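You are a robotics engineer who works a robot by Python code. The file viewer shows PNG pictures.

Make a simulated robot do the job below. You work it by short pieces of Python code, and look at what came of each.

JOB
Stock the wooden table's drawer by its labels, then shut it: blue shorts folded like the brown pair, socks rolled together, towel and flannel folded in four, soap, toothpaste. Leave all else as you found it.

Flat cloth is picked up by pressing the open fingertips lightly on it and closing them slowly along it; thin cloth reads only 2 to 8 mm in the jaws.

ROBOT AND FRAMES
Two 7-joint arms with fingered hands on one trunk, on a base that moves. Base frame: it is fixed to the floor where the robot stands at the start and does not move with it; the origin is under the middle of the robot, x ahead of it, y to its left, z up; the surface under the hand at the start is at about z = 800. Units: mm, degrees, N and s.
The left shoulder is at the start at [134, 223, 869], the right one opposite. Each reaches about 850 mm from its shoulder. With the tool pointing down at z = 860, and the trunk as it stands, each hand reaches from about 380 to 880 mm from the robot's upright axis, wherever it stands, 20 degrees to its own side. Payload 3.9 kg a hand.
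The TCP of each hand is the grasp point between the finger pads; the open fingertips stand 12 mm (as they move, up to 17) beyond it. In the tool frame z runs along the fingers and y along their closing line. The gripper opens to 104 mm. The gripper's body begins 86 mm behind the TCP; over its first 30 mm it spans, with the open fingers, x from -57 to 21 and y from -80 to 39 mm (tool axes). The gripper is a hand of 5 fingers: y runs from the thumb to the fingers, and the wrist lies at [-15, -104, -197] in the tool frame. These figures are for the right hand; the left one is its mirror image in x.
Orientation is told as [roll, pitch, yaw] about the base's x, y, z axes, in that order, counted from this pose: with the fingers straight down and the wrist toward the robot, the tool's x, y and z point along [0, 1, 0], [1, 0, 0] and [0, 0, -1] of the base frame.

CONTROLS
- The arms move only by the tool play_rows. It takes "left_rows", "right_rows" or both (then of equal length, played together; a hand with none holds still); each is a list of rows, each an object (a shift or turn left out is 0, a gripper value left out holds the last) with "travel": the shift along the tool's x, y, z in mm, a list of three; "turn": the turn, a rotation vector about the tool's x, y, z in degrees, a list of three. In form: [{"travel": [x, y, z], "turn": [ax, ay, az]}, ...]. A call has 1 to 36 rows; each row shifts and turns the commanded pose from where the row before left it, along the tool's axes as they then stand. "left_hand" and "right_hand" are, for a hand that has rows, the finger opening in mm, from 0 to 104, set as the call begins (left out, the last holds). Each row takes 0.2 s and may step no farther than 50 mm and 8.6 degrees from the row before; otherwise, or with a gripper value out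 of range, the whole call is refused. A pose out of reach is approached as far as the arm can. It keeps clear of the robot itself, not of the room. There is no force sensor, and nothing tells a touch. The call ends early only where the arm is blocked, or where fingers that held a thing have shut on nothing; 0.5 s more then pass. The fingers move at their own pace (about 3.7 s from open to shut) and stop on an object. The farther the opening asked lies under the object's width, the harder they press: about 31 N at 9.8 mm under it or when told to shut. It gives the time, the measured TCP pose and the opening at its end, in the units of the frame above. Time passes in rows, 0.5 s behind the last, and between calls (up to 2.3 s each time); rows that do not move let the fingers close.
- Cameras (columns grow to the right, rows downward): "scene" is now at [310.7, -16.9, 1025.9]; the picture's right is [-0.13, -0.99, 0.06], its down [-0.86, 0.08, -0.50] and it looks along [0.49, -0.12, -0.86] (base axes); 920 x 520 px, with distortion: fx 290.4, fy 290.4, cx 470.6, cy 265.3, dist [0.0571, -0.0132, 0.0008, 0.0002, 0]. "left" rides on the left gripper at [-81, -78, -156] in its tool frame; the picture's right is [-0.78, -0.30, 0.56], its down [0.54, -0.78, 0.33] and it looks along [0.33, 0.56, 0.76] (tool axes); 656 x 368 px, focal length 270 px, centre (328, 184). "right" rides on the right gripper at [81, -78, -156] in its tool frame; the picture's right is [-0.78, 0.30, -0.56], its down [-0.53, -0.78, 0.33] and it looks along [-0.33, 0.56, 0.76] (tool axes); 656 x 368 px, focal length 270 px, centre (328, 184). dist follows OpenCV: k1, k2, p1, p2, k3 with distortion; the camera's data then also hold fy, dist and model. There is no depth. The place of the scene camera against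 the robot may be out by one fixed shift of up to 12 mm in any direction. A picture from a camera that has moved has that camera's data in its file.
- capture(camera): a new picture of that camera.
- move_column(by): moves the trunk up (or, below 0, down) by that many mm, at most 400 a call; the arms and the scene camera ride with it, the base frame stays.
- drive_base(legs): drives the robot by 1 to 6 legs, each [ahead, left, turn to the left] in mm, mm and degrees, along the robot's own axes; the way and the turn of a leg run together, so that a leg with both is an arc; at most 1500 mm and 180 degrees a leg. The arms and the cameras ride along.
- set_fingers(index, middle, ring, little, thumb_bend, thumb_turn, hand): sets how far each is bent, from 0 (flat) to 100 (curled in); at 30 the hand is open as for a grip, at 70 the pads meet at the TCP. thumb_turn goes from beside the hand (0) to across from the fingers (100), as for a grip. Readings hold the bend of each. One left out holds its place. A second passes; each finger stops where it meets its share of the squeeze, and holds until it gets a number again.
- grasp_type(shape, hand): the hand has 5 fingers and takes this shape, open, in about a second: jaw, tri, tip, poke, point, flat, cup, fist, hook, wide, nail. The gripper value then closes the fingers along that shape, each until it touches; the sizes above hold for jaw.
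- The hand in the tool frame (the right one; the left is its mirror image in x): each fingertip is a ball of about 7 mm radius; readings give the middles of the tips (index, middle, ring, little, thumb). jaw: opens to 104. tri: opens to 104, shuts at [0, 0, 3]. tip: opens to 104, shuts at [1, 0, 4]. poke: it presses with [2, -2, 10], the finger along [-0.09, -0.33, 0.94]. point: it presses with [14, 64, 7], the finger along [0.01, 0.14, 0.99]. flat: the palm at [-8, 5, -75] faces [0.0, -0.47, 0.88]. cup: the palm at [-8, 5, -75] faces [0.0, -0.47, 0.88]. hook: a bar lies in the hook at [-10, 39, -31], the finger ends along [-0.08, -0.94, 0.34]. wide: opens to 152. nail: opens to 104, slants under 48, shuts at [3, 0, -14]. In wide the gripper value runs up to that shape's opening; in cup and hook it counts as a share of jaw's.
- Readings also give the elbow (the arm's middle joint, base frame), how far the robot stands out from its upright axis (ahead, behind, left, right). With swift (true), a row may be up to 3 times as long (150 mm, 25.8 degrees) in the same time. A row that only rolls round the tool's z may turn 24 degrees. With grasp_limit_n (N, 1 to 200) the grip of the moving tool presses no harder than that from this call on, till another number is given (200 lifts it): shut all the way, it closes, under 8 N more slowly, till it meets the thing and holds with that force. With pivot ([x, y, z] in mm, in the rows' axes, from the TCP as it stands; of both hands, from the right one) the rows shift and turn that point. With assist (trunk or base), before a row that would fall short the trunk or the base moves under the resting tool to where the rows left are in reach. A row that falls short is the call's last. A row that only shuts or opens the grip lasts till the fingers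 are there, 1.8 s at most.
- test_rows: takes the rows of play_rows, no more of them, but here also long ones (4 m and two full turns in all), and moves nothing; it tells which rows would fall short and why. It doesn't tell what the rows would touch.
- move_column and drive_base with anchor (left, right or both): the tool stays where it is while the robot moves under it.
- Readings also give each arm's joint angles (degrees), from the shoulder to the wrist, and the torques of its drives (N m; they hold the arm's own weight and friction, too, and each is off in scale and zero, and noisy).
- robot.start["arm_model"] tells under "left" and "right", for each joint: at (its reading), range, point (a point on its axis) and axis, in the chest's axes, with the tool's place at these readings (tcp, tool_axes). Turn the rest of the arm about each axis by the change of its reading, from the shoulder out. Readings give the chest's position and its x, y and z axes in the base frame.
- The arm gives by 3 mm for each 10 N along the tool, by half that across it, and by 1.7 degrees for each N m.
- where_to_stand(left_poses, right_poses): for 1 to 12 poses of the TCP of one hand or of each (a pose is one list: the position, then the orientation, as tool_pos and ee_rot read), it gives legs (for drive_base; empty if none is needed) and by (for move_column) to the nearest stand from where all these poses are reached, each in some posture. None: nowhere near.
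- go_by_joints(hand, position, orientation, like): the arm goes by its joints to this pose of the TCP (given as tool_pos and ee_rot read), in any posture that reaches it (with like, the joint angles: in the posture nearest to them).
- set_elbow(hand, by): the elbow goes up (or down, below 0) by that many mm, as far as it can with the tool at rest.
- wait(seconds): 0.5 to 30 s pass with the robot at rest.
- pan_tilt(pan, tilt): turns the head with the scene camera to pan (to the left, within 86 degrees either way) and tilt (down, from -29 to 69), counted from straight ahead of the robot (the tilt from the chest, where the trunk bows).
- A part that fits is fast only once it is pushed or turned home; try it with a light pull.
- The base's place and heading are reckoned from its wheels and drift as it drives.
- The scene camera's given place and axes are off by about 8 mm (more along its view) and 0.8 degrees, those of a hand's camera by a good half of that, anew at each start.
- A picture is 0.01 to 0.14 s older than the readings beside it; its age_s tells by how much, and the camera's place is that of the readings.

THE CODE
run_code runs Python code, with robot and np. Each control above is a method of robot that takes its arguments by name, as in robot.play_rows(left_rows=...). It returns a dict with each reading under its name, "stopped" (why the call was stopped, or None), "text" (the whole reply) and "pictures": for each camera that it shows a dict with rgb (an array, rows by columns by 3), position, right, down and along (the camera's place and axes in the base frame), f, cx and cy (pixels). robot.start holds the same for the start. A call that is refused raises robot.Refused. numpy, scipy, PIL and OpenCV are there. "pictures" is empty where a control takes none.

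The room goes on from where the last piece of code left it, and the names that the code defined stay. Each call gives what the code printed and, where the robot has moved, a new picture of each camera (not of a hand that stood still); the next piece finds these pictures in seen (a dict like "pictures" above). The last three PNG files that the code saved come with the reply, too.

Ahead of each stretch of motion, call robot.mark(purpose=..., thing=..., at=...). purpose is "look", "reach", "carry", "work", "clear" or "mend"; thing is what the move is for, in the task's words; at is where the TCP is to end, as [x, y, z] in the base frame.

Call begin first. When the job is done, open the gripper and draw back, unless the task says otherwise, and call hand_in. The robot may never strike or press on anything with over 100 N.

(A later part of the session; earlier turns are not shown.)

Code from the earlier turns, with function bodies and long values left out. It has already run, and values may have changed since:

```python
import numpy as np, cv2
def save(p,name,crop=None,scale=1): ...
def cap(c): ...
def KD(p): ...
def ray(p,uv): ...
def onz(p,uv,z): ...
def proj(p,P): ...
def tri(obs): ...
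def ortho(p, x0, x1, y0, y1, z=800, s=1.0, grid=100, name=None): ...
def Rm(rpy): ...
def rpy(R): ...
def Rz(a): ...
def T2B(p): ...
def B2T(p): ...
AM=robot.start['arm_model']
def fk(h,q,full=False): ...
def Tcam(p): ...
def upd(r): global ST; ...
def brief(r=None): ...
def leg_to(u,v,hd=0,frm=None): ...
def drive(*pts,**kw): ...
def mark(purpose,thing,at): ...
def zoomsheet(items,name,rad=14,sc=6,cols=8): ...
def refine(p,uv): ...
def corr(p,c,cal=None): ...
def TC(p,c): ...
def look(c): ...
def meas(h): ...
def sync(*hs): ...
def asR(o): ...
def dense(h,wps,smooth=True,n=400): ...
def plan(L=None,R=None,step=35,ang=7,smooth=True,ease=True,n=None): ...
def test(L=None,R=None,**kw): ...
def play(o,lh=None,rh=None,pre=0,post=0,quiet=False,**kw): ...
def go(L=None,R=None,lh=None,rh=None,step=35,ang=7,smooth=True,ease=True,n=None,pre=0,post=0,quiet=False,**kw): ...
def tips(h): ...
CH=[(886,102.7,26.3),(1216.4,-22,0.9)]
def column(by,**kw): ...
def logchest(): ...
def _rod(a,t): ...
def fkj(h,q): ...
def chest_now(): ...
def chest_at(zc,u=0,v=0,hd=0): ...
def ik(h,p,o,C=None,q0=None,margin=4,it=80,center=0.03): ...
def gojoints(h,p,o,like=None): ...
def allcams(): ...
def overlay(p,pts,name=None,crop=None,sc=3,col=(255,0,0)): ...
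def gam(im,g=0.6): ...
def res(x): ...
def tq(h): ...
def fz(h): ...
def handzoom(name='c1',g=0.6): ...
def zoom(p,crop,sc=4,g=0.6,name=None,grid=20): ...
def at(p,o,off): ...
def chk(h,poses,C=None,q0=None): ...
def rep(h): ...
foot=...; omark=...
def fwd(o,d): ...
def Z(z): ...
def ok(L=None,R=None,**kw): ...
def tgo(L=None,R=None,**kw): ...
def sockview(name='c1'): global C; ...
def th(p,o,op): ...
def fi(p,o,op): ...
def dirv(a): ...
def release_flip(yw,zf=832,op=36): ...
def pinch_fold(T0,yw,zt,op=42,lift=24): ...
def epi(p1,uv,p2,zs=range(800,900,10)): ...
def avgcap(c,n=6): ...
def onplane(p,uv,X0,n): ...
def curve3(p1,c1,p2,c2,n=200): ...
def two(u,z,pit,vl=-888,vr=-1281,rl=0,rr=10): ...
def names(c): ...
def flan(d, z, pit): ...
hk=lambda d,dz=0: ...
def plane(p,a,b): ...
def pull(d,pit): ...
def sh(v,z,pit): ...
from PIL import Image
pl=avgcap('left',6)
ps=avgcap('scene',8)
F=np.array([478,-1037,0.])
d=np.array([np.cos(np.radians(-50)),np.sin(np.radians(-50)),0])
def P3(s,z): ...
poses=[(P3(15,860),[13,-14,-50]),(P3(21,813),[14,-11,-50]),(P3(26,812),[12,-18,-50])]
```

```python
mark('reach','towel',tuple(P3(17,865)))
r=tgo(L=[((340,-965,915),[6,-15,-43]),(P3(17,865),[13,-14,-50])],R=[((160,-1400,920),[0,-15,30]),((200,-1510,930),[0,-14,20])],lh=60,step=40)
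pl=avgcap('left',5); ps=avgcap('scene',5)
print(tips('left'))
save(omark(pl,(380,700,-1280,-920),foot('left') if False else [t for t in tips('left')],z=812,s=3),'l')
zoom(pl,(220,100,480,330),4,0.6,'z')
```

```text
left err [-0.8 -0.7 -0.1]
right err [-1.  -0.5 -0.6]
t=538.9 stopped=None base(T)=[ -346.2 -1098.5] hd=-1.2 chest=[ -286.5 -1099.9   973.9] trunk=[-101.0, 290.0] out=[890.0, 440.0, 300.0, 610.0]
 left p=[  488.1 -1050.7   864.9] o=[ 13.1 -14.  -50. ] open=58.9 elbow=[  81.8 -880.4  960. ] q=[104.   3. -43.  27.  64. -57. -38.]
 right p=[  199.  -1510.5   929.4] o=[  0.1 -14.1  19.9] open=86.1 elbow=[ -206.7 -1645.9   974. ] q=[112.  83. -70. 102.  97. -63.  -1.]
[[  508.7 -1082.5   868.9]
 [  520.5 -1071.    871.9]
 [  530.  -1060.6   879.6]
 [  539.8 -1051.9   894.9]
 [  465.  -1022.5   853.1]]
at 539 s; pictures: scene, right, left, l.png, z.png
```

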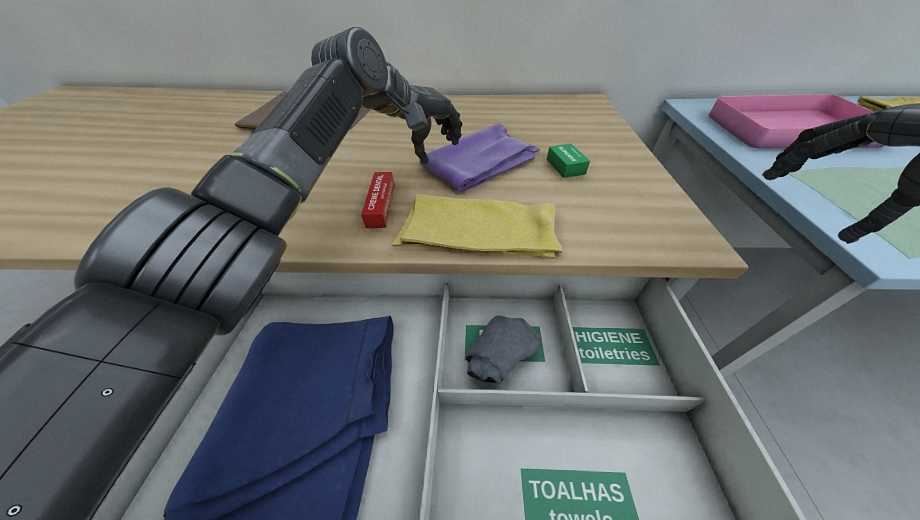

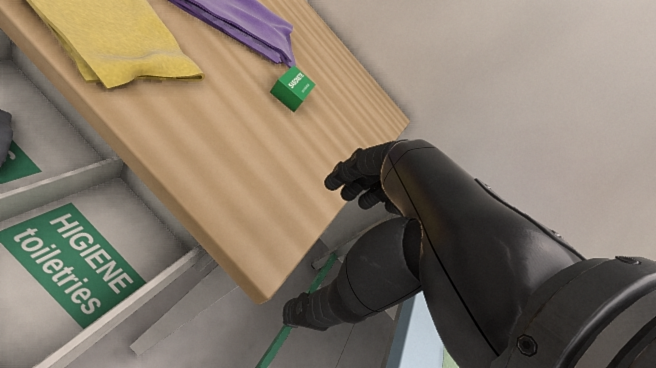

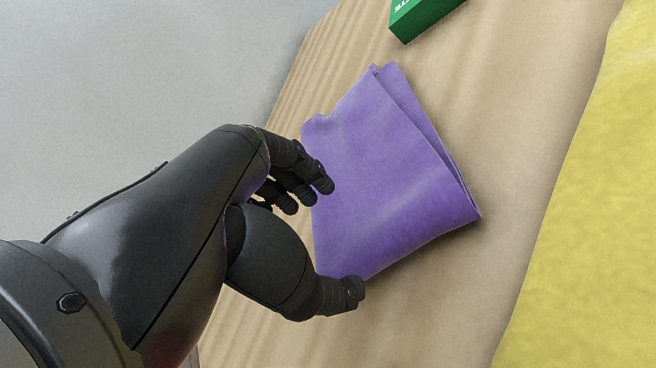

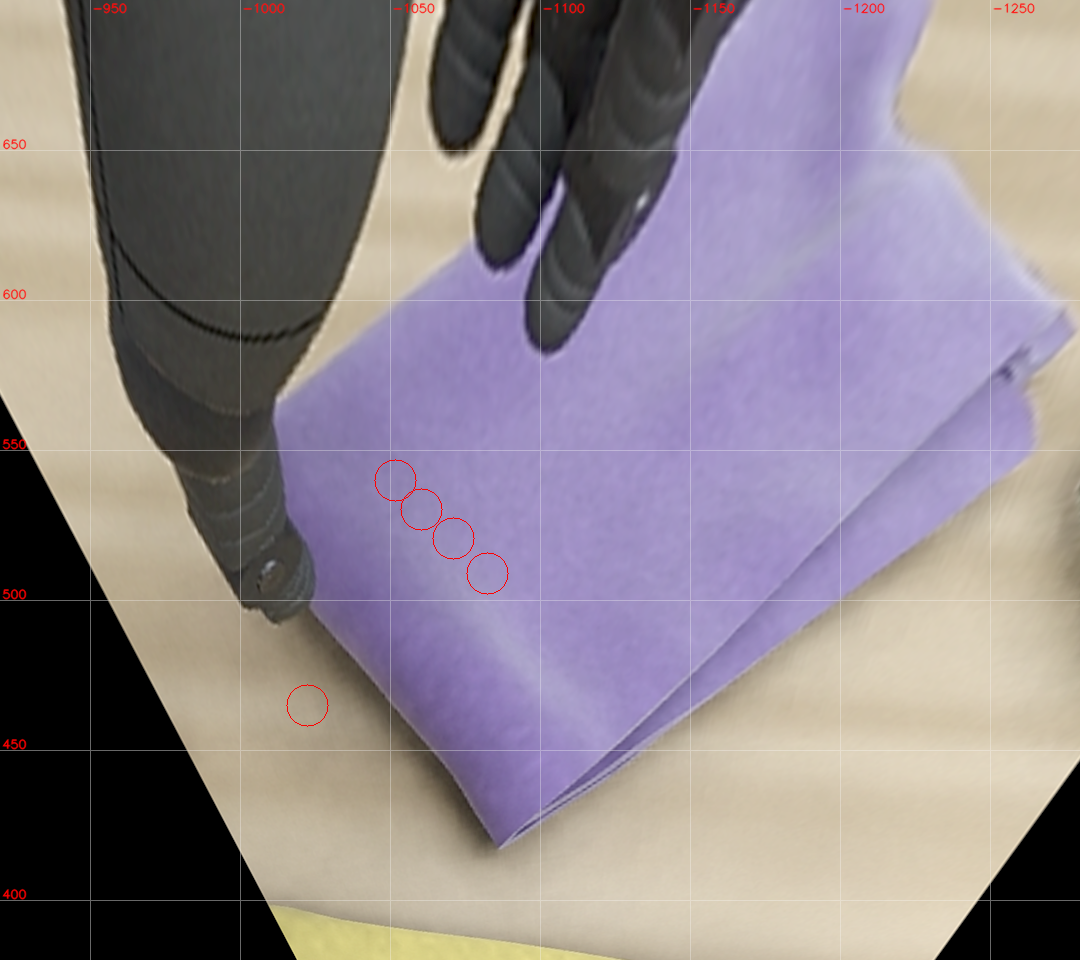

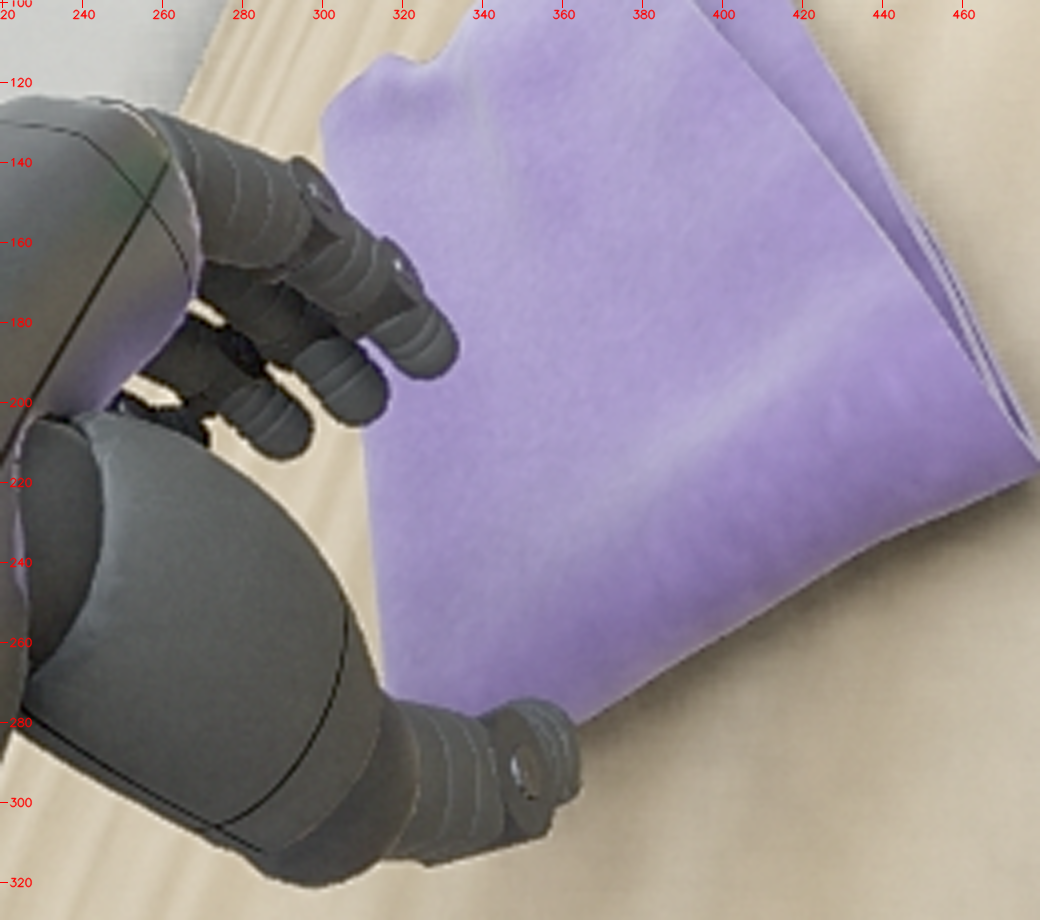

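```python
oa=[14,-12,-50]; ob=[13,-21,-50]
A=(P3(26,816.5),oa); B=(P3(41,813),ob)
chk('left',[A,B])
print(th(P3(-10,807),oa,60), th(P3(30,807),ob,6))
print(ok(L=[A,B]))
```

```text
l [  495. -1057.   816.] [14, -12, -50] err 1.1 [103.  -2. -43.  17.  65. -51. -45.] elb [  81. -907.  955.] wr [ 376. -969.  985.]
   l [  504. -1068.   813.] [13, -21, -50] err 0.0 [ 98.   1. -41.  23.  69. -45. -47.] elb [  80. -892.  927.] wr [ 374. -959.  958.]
(array([  494. , -1057.4,   818.1]), [14, -12, -50]) (array([  502.2, -1067.1,   813.9]), [13, -21, -50])
True
at 539 s; pictures: scene
```

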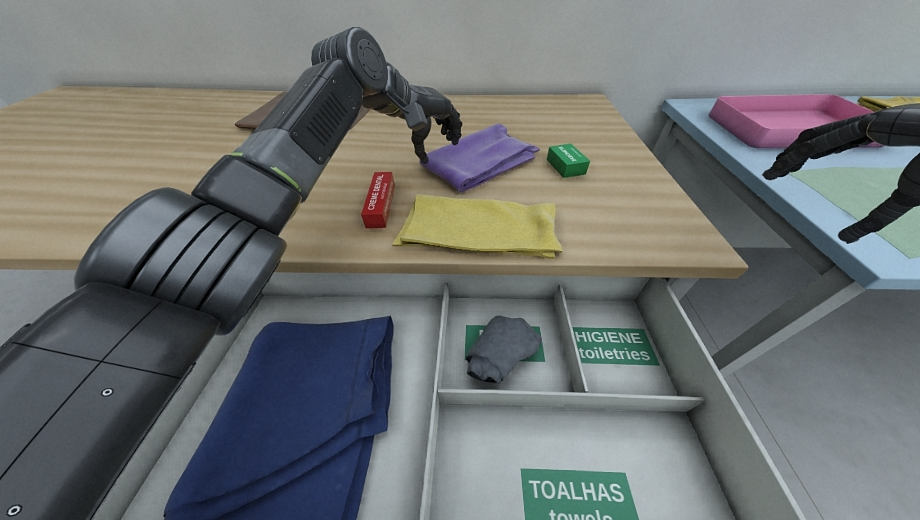

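```python
mark('reach','towel',tuple(B[0]))
r=tgo(L=[(P3(25,835),oa),(P3(25,816),oa)],step=18,post=0,quiet=True); rep('left')
r=tgo(L=[(P3(32,814.5),[13.5,-16,-50]),(P3(39,812),[13,-20,-50])],lh=0,n=10,ease=False,post=3,grasp_limit_n=200); rep('left')
pl=avgcap('left',4); zoom(pl,(220,60,520,330),4,0.6,'z')
```

```text
left cmd [  494.1 -1056.2   816. ] err [-1.1 -0.6  4.4] open 58.9 tq [18.7 -1.3  0.5  3.7]
[[  513.6 -1088.9   823.4]
 [  525.4 -1077.3   826.3]
 [  535.  -1067.1   834.2]
 [  471.8 -1028.    810. ]]
left err [-0.2 -0.4  8.7]
t=543.5 stopped=None base(T)=[ -346.2 -1098.5] hd=-1.2 chest=[ -288.2 -1099.9   974.1] trunk=[-101.0, 290.0] out=[880.0, 450.0, 290.0, 610.0]
 left p=[  502.8 -1067.3   820.7] o=[ 13.5 -20.6 -50.1] open=1.0 elbow=[  79.4 -886.   926. ] q=[ 98.   2. -40.  26.  66. -47. -44.]
 right p=[  198.6 -1510.3   930.1] o=[  0.1 -14.1  19.9] open=86.1 elbow=[ -205.7 -1646.1   974. ] q=[112.  83. -70. 102.  97. -63.  -1.]
left cmd [  503.1 -1066.9   812. ] err [-0.2 -0.4  8.7] open 1.0 tq [13.9 -2.5 -0.1  2.6]
[[  505.4 -1079.5   818.9]
 [  517.9 -1065.9   821.3]
 [  522.4 -1049.2   826.5]
 [  495.6 -1058.7   814.6]]
at 543 s; pictures: scene, left, z.png
```

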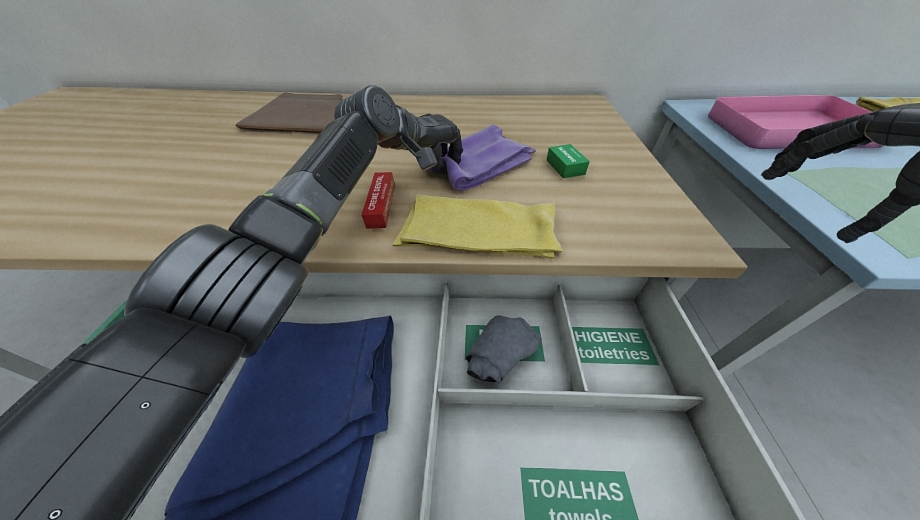

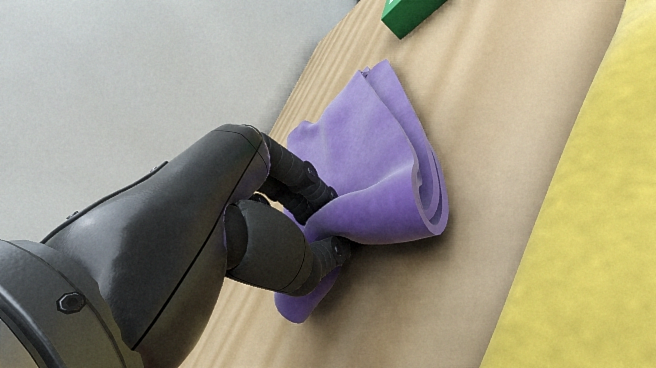

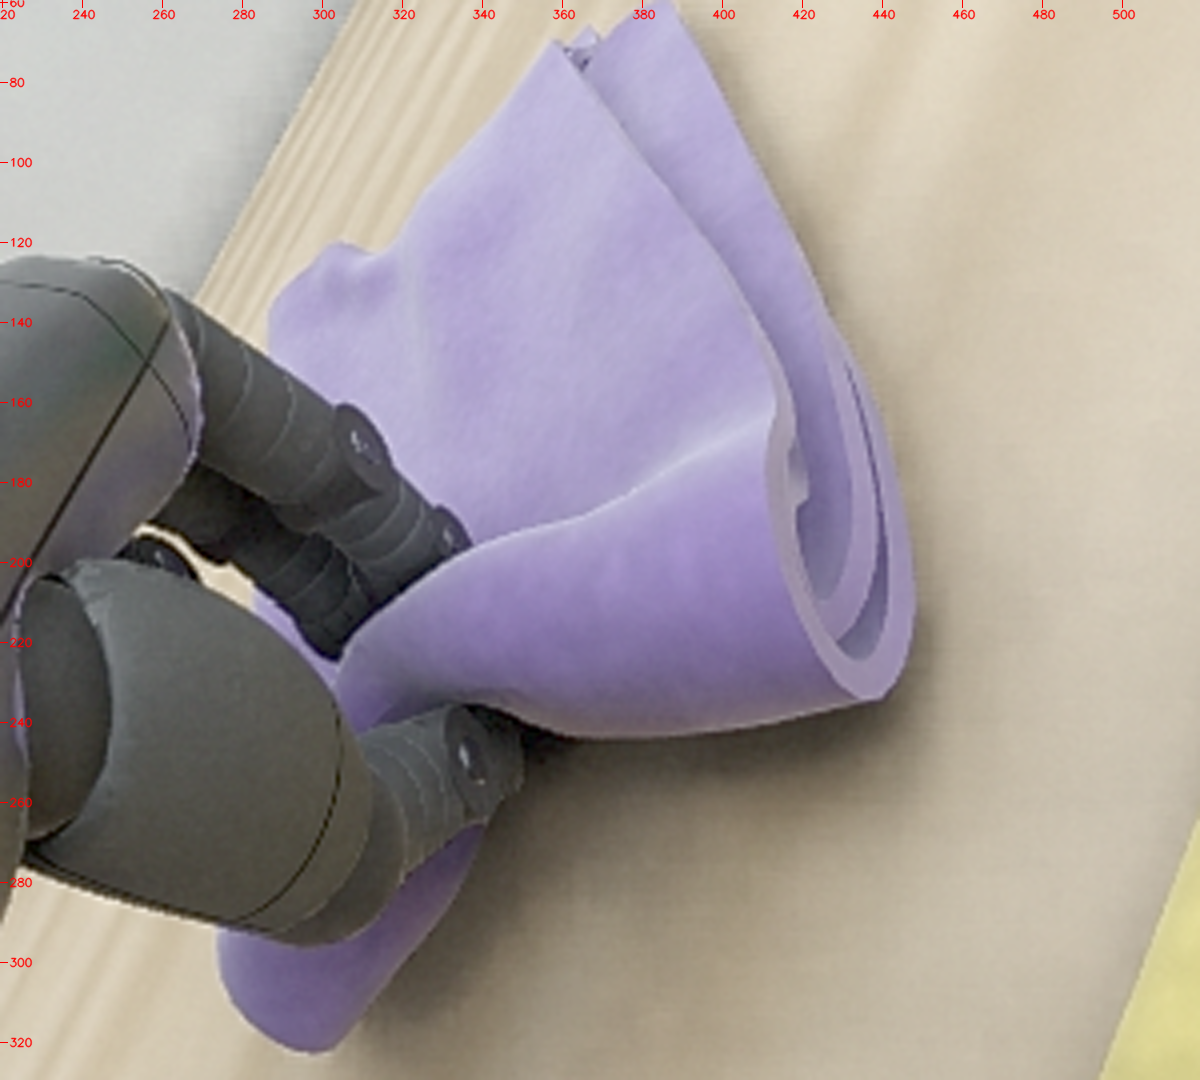

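```python
mark('carry','towel',(500,-1090,960))
r=tgo(L=[(P3(40,850),[11,-24,-50]),((503,-1078,900),[9,-32,-50]),((497,-1092,960),[7,-41,-50])],step=22); rep('left')
pl=avgcap('left',4); ps=avgcap('scene',4); zoom(ps,(380,40,620,230),5,0.6,'z')
```

```text
left err [-1.7 -0.5  1.3]
t=545.6 stopped=None base(T)=[ -346.2 -1098.5] hd=-1.2 chest=[ -286.8 -1100.1   974.5] trunk=[-101.0, 290.0] out=[870.0, 440.0, 320.0, 610.0]
 left p=[  495.3 -1092.5   961.3] o=[  7.3 -40.9 -50.4] open=0.0 elbow=[  79.3 -861.3  934. ] q=[ 99.   6. -32.  39.  76. -44. -41.]
 right p=[  198.9 -1510.6   929.9] o=[  0.1 -14.1  19.9] open=86.1 elbow=[ -207.9 -1646.6   977. ] q=[114.  83. -73. 102.  97. -62.  -1.]
left cmd [  497. -1092.   960.] err [-1.7 -0.5  1.3] open 0.0 tq [22.7 -1.   2.2  6.1]
[[  498.2 -1103.6   962.9]
 [  510.2 -1092.7   961. ]
 [  514.2 -1073.2   963.7]
 [  491.8 -1087.2   952.9]]
at 546 s; pictures: scene, left, z.png
```

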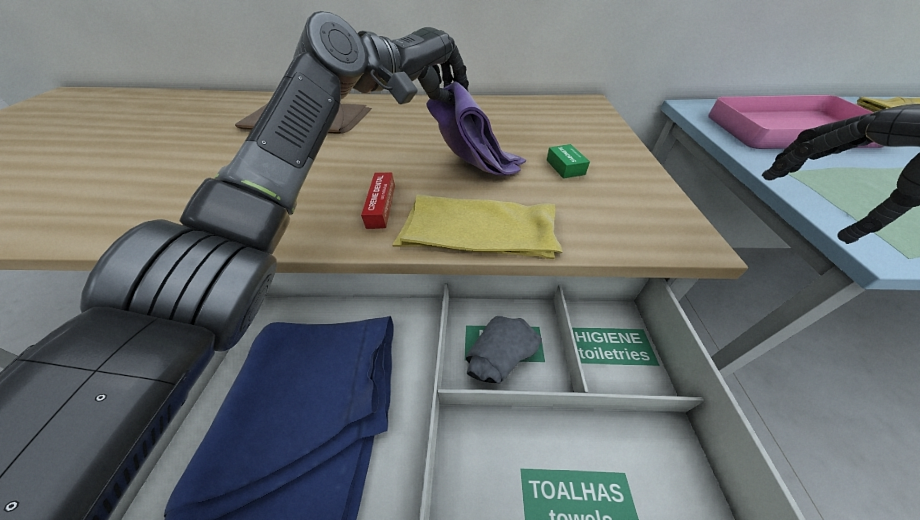

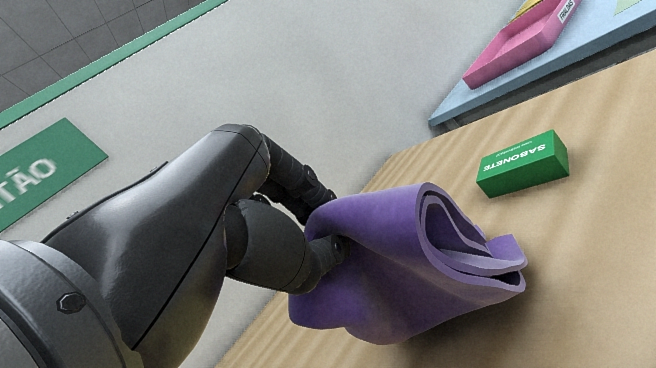

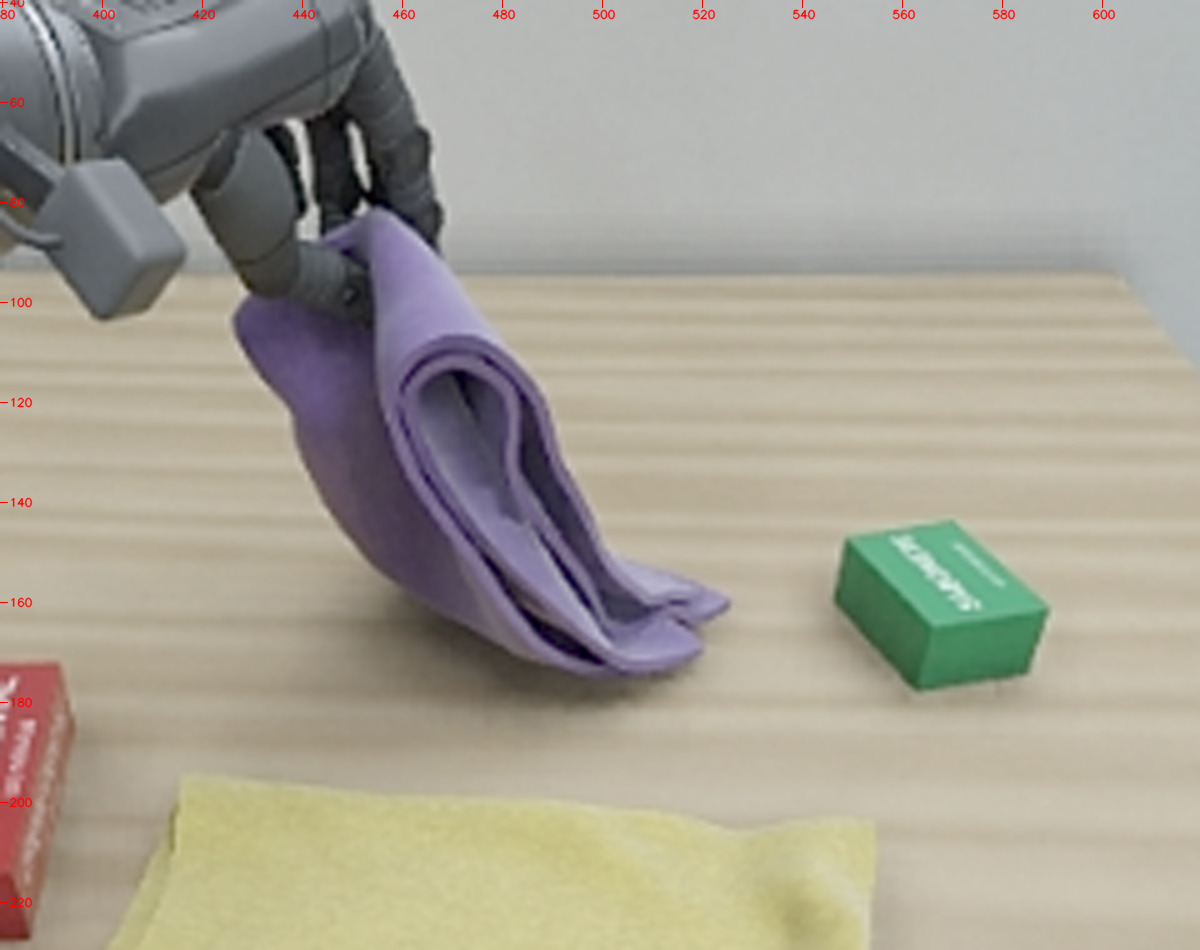

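```python
mark('carry','towel',(-48,-1365,975))
r=tgo(L=[((480,-1108,1040),[7,-45,-52]),((440,-1130,1105),[6,-45,-56]),((250,-1210,1112),[0,-42,-68]),((60,-1315,1070),[0,-32,-82]),((-48,-1365,975),[0,-22,-92])],step=32,post=2); rep('left')
pl=avgcap('left',4); ps=avgcap('scene',4); pr=avgcap('right',4)
Image.fromarray(gam(ps['rgb'],0.7)).resize((1840,1040)).save('s.png'); save(gam(pr['rgb'],0.7),'r',scale=2)
```

```text
left err [-0.8  0.  -0.3]
t=552.0 stopped=None base(T)=[ -346.2 -1098.5] hd=-1.2 chest=[ -287.4 -1100.9   973.6] trunk=[-101.0, 290.0] out=[620.0, 450.0, 280.0, 610.0]
 left p=[  -48.8 -1365.    974.7] o=[ -0.  -21.9 -92.1] open=0.0 elbow=[  66.7 -912.8 1054. ] q=[122.  -2. -73. 105.  85. -47.  28.]
 right p=[  199.  -1510.5   929.7] o=[  0.1 -14.1  19.9] open=86.1 elbow=[ -205.7 -1646.1   976. ] q=[114.  83. -73. 102.  97. -62.  -1.]
left cmd [  -48. -1365.   975.] err [-0.8  0.  -0.3] open 0.0 tq [13.1  0.5  6.6 -2.2]
[[  -56.  -1374.4   973.1]
 [  -35.7 -1373.3   970.5]
 [  -21.7 -1363.9   975. ]
 [  -50.7 -1354.6   966.3]]
at 555 s; pictures: scene, left, s.png, r.png
```

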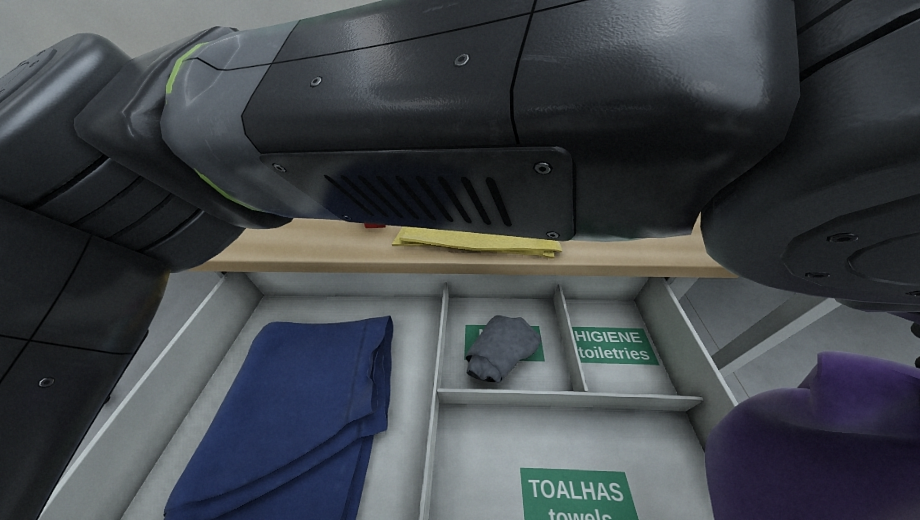

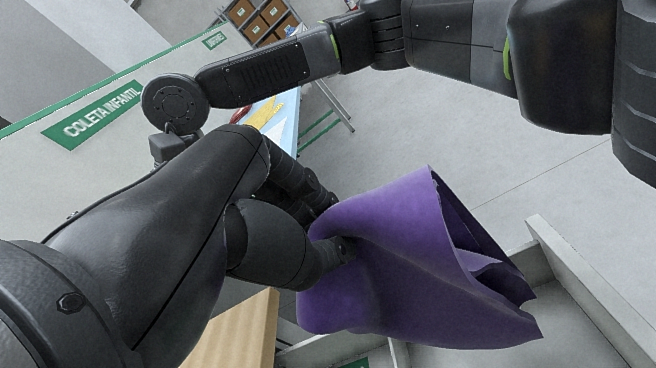

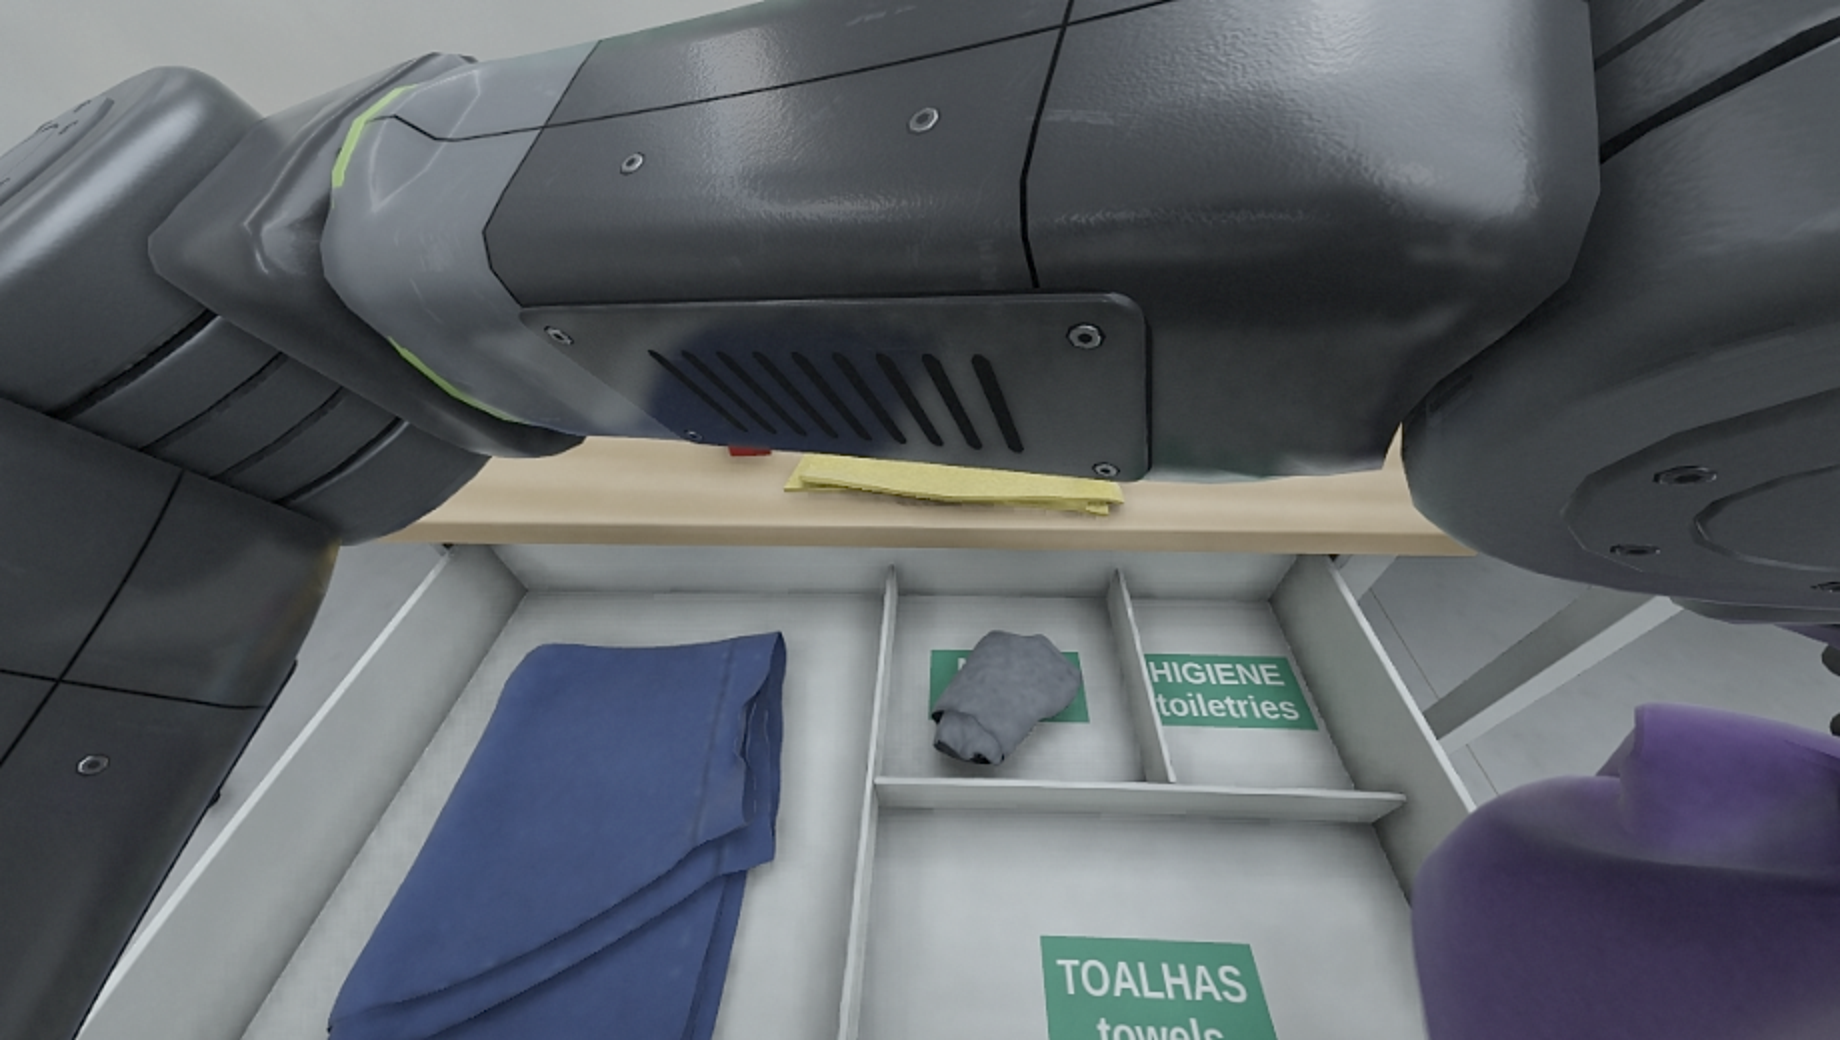

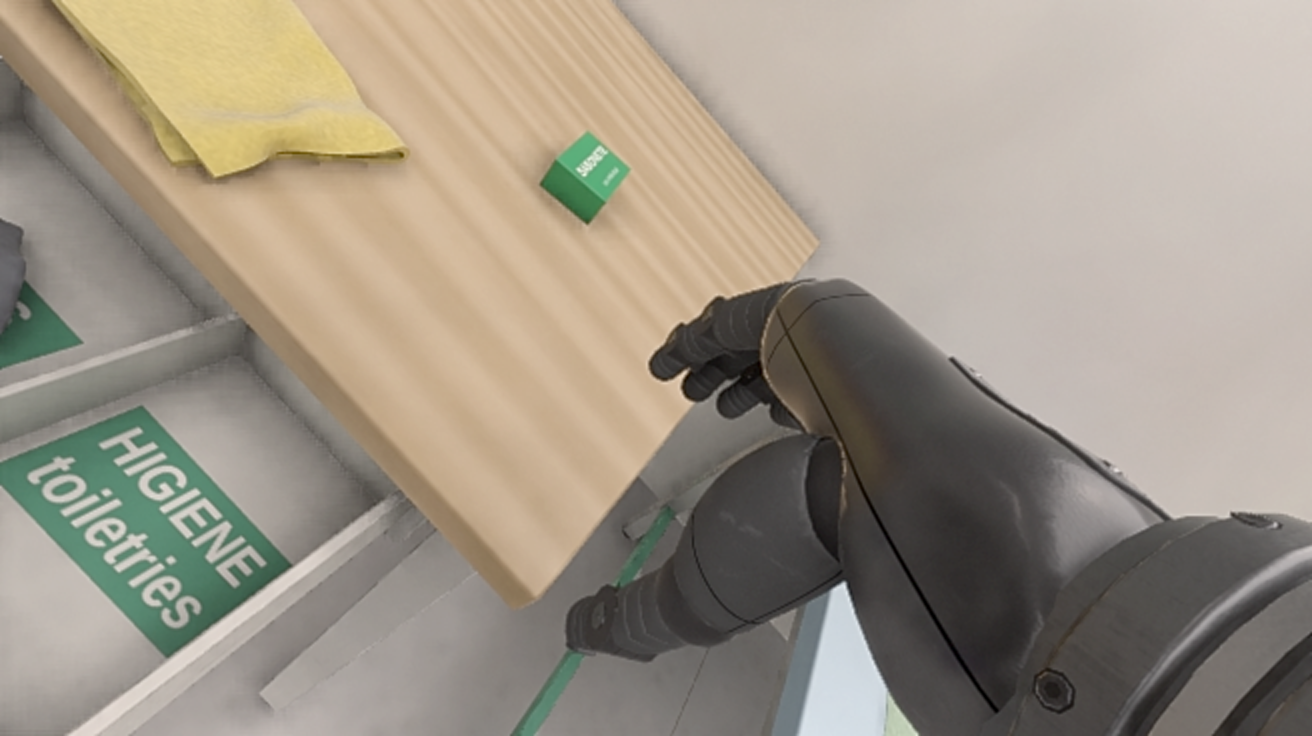

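```python
zoom(pl,(280,140,656,368),3,0.5,'z')
for uv in [(542,337),(536,297),(521,305),(410,343),(430,166),(298,320)]:
    print(uv,[onz(pl,uv,z).round(0) for z in (720,745,770,900,940)])
print('front top inner corner',onz(pl,(527,218),773),onz(pl,(656,350),773), onz(pl,(392,345),700), onz(pl,(541,247),756))
```

```text
(542, 337) [array([ -122., -1342.,   720.]), array([ -122., -1334.,   745.]), array([ -122., -1327.,   770.]), array([ -122., -1288.,   900.]), array([ -122., -1276.,   940.])]
(536, 297) [array([ -142., -1377.,   720.]), array([ -140., -1367.,   745.]), array([ -139., -1358.,   770.]), array([ -132., -1306.,   900.]), array([ -130., -1290.,   940.])]
(521, 305) [array([ -124., -1376.,   720.]), array([ -124., -1366.,   745.]), array([ -123., -1356.,   770.]), array([ -123., -1305.,   900.]), array([ -122., -1290.,   940.])]
(410, 343) [array([   17., -1386.,   720.]), array([    8., -1375.,   745.]), array([   -2., -1365.,   770.]), array([  -50., -1310.,   900.]), array([  -65., -1294.,   940.])]
(430, 166) [array([ -138., -1660.,   720.]), array([ -137., -1631.,   745.]), array([ -136., -1602.,   770.]), array([ -130., -1452.,   900.]), array([ -128., -1406.,   940.])]
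(298, 320) [array([  214., -1497.,   720.]), array([  191., -1479.,   745.]), array([  169., -1461.,   770.]), array([   51., -1368.,   900.]), array([   15., -1339.,   940.])]
front top inner corner [ -183.8 -1433.2   773. ] [ -180.9 -1294.8   773. ] [   51.6 -1401.    700. ] [ -175.9 -1405.9   756. ]
at 555 s; pictures: z.png
```

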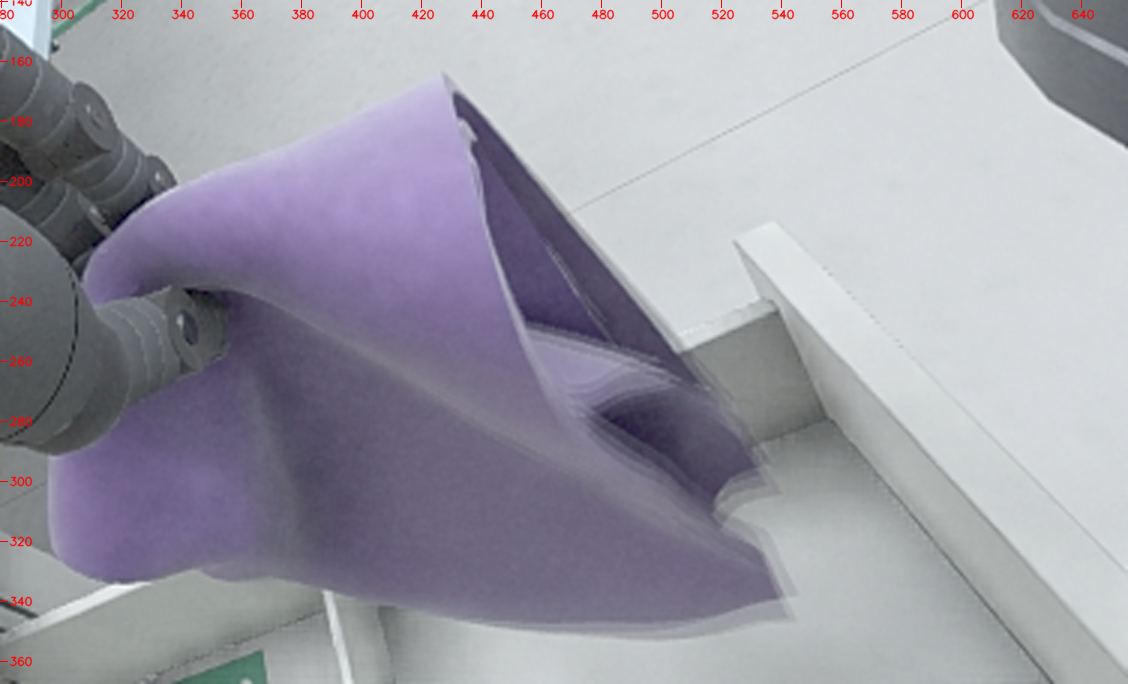

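```python
pl=avgcap('left',3); zoom(pl,(380,150,580,368),5,0.4,'z')
for uv in [(555,279),(635,368),(538,290)]:
    print(uv,onz(pl,uv,653).round(0))
print(onz(pl,(537,241),756),onz(pl,(527,220),773),onz(pl,(537,214),773))
```

```text
(555, 279) [ -177. -1414.   653.]
(635, 368) [ -177. -1311.   653.]
(538, 290) [ -153. -1410.   653.]
[ -177.1 -1413.6   756. ] [ -182.2 -1430.8   773. ] [ -194.1 -1431.7   773. ]
at 555 s; pictures: z.png
```

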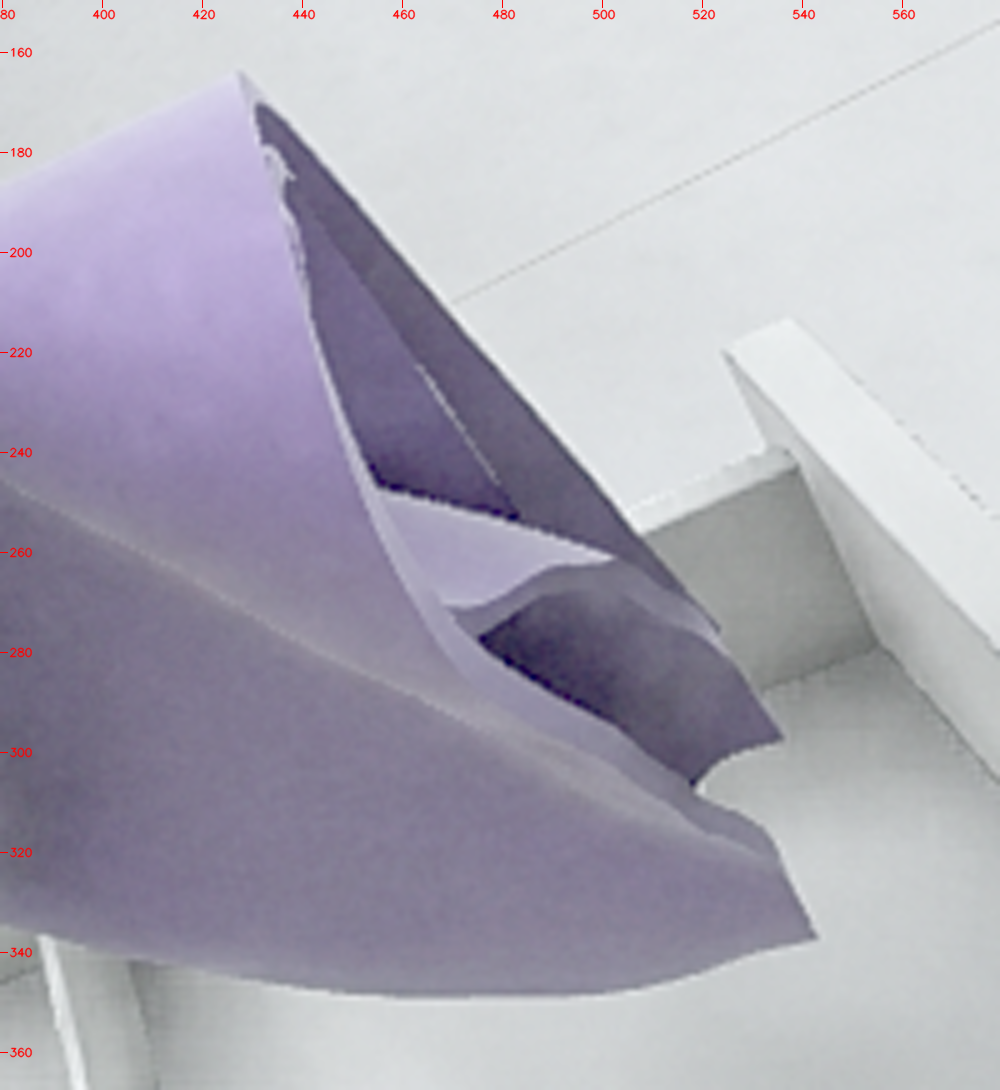

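```python
print(ps['position'], pl['position'])
mark('look','towel',(-48,-1365,975))
upd(robot.pan_tilt(pan=-35,tilt=48)); sync('left','right')
ps=avgcap('scene',4); print(ps['position'], ps['along'])
Image.fromarray(gam(ps['rgb'],0.6)).resize((1840,1040)).save('s.png')
```

```text
[  -93.8 -1103.3  1146.5] [ -121.7 -1230.3  1091.8]
[ -136.6 -1158.1  1124.5] [ 0.3 -0.4 -0.9]
at 556 s; pictures: scene, s.png
```

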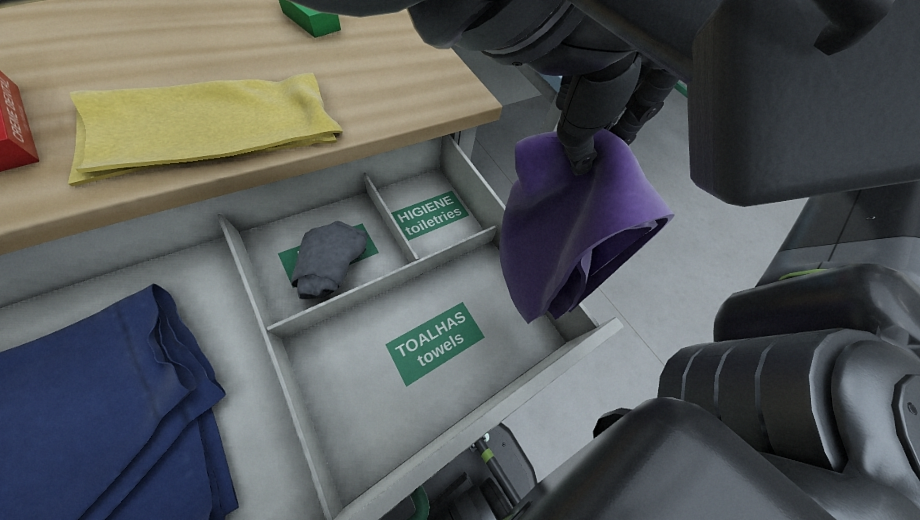

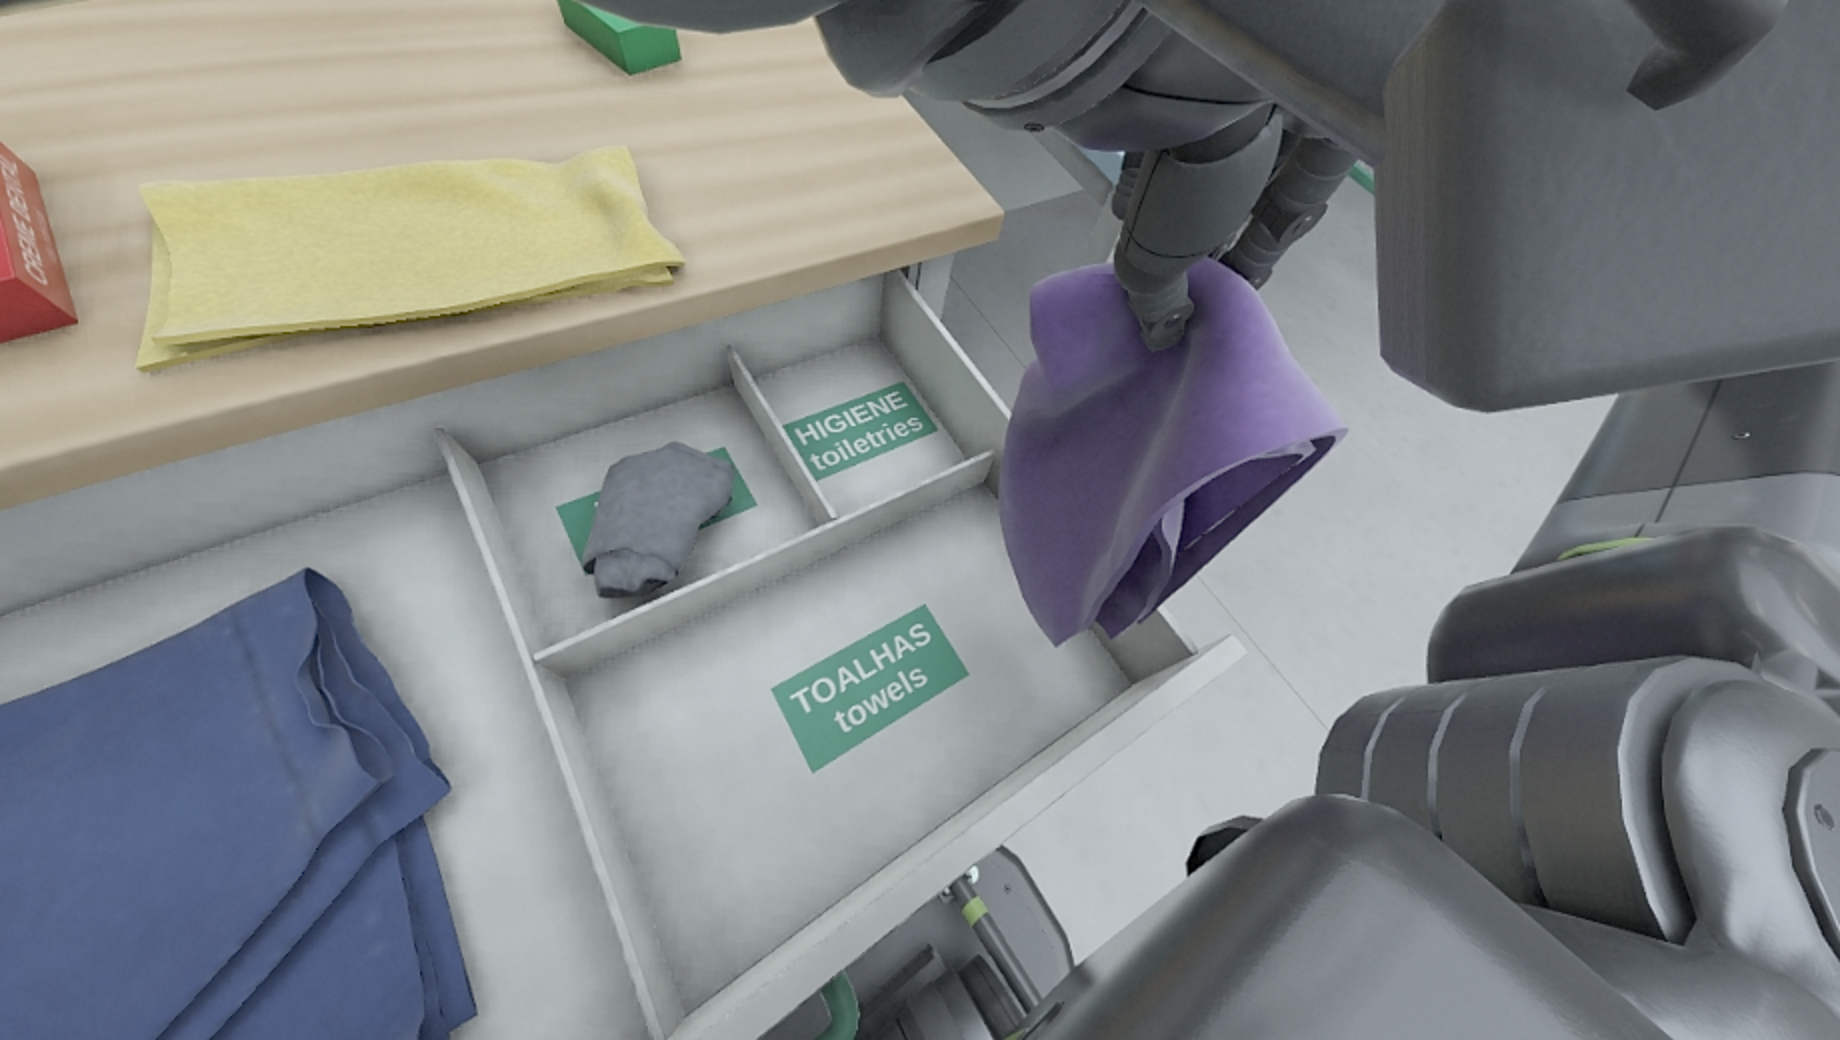

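```python
ps=avgcap('scene',6); zoom(ps,(490,120,690,330),5,0.35,'z')
pl=avgcap('left',3)
print(tri([(ps,(528,322.5)),(pl,(542.5,337))]), tri([(ps,(556,318)),(pl,(536,297))]), tri([(ps,(674,215)),(pl,(428,164))]))
for uv in [(283,338),(340,506),(565,342),(494,242)]: print(uv,onz(ps,uv,653).round(0))
print([onz(ps,uv,653).round(0) for uv in [(386,344),(463,302),(484,337),(406,386)]])
```

```text
(array([ -124.1, -1318.6,   797.6]), [1.9, 1.9]) (array([ -138.2, -1336.4,   824.9]), [2.3, 2.3]) (array([ -127.9, -1338. ,  1001.8]), [2.7, 2.7])
(283, 338) [   64. -1058.   653.]
(340, 506) [ -164. -1044.   653.]
(565, 342) [ -182. -1424.   653.]
(494, 242) [   40. -1437.   653.]
[array([  -24., -1174.,   653.]), array([  -31., -1314.,   653.]), array([  -99., -1309.,   653.]), array([  -93., -1169.,   653.])]
at 556 s; pictures: z.png
```

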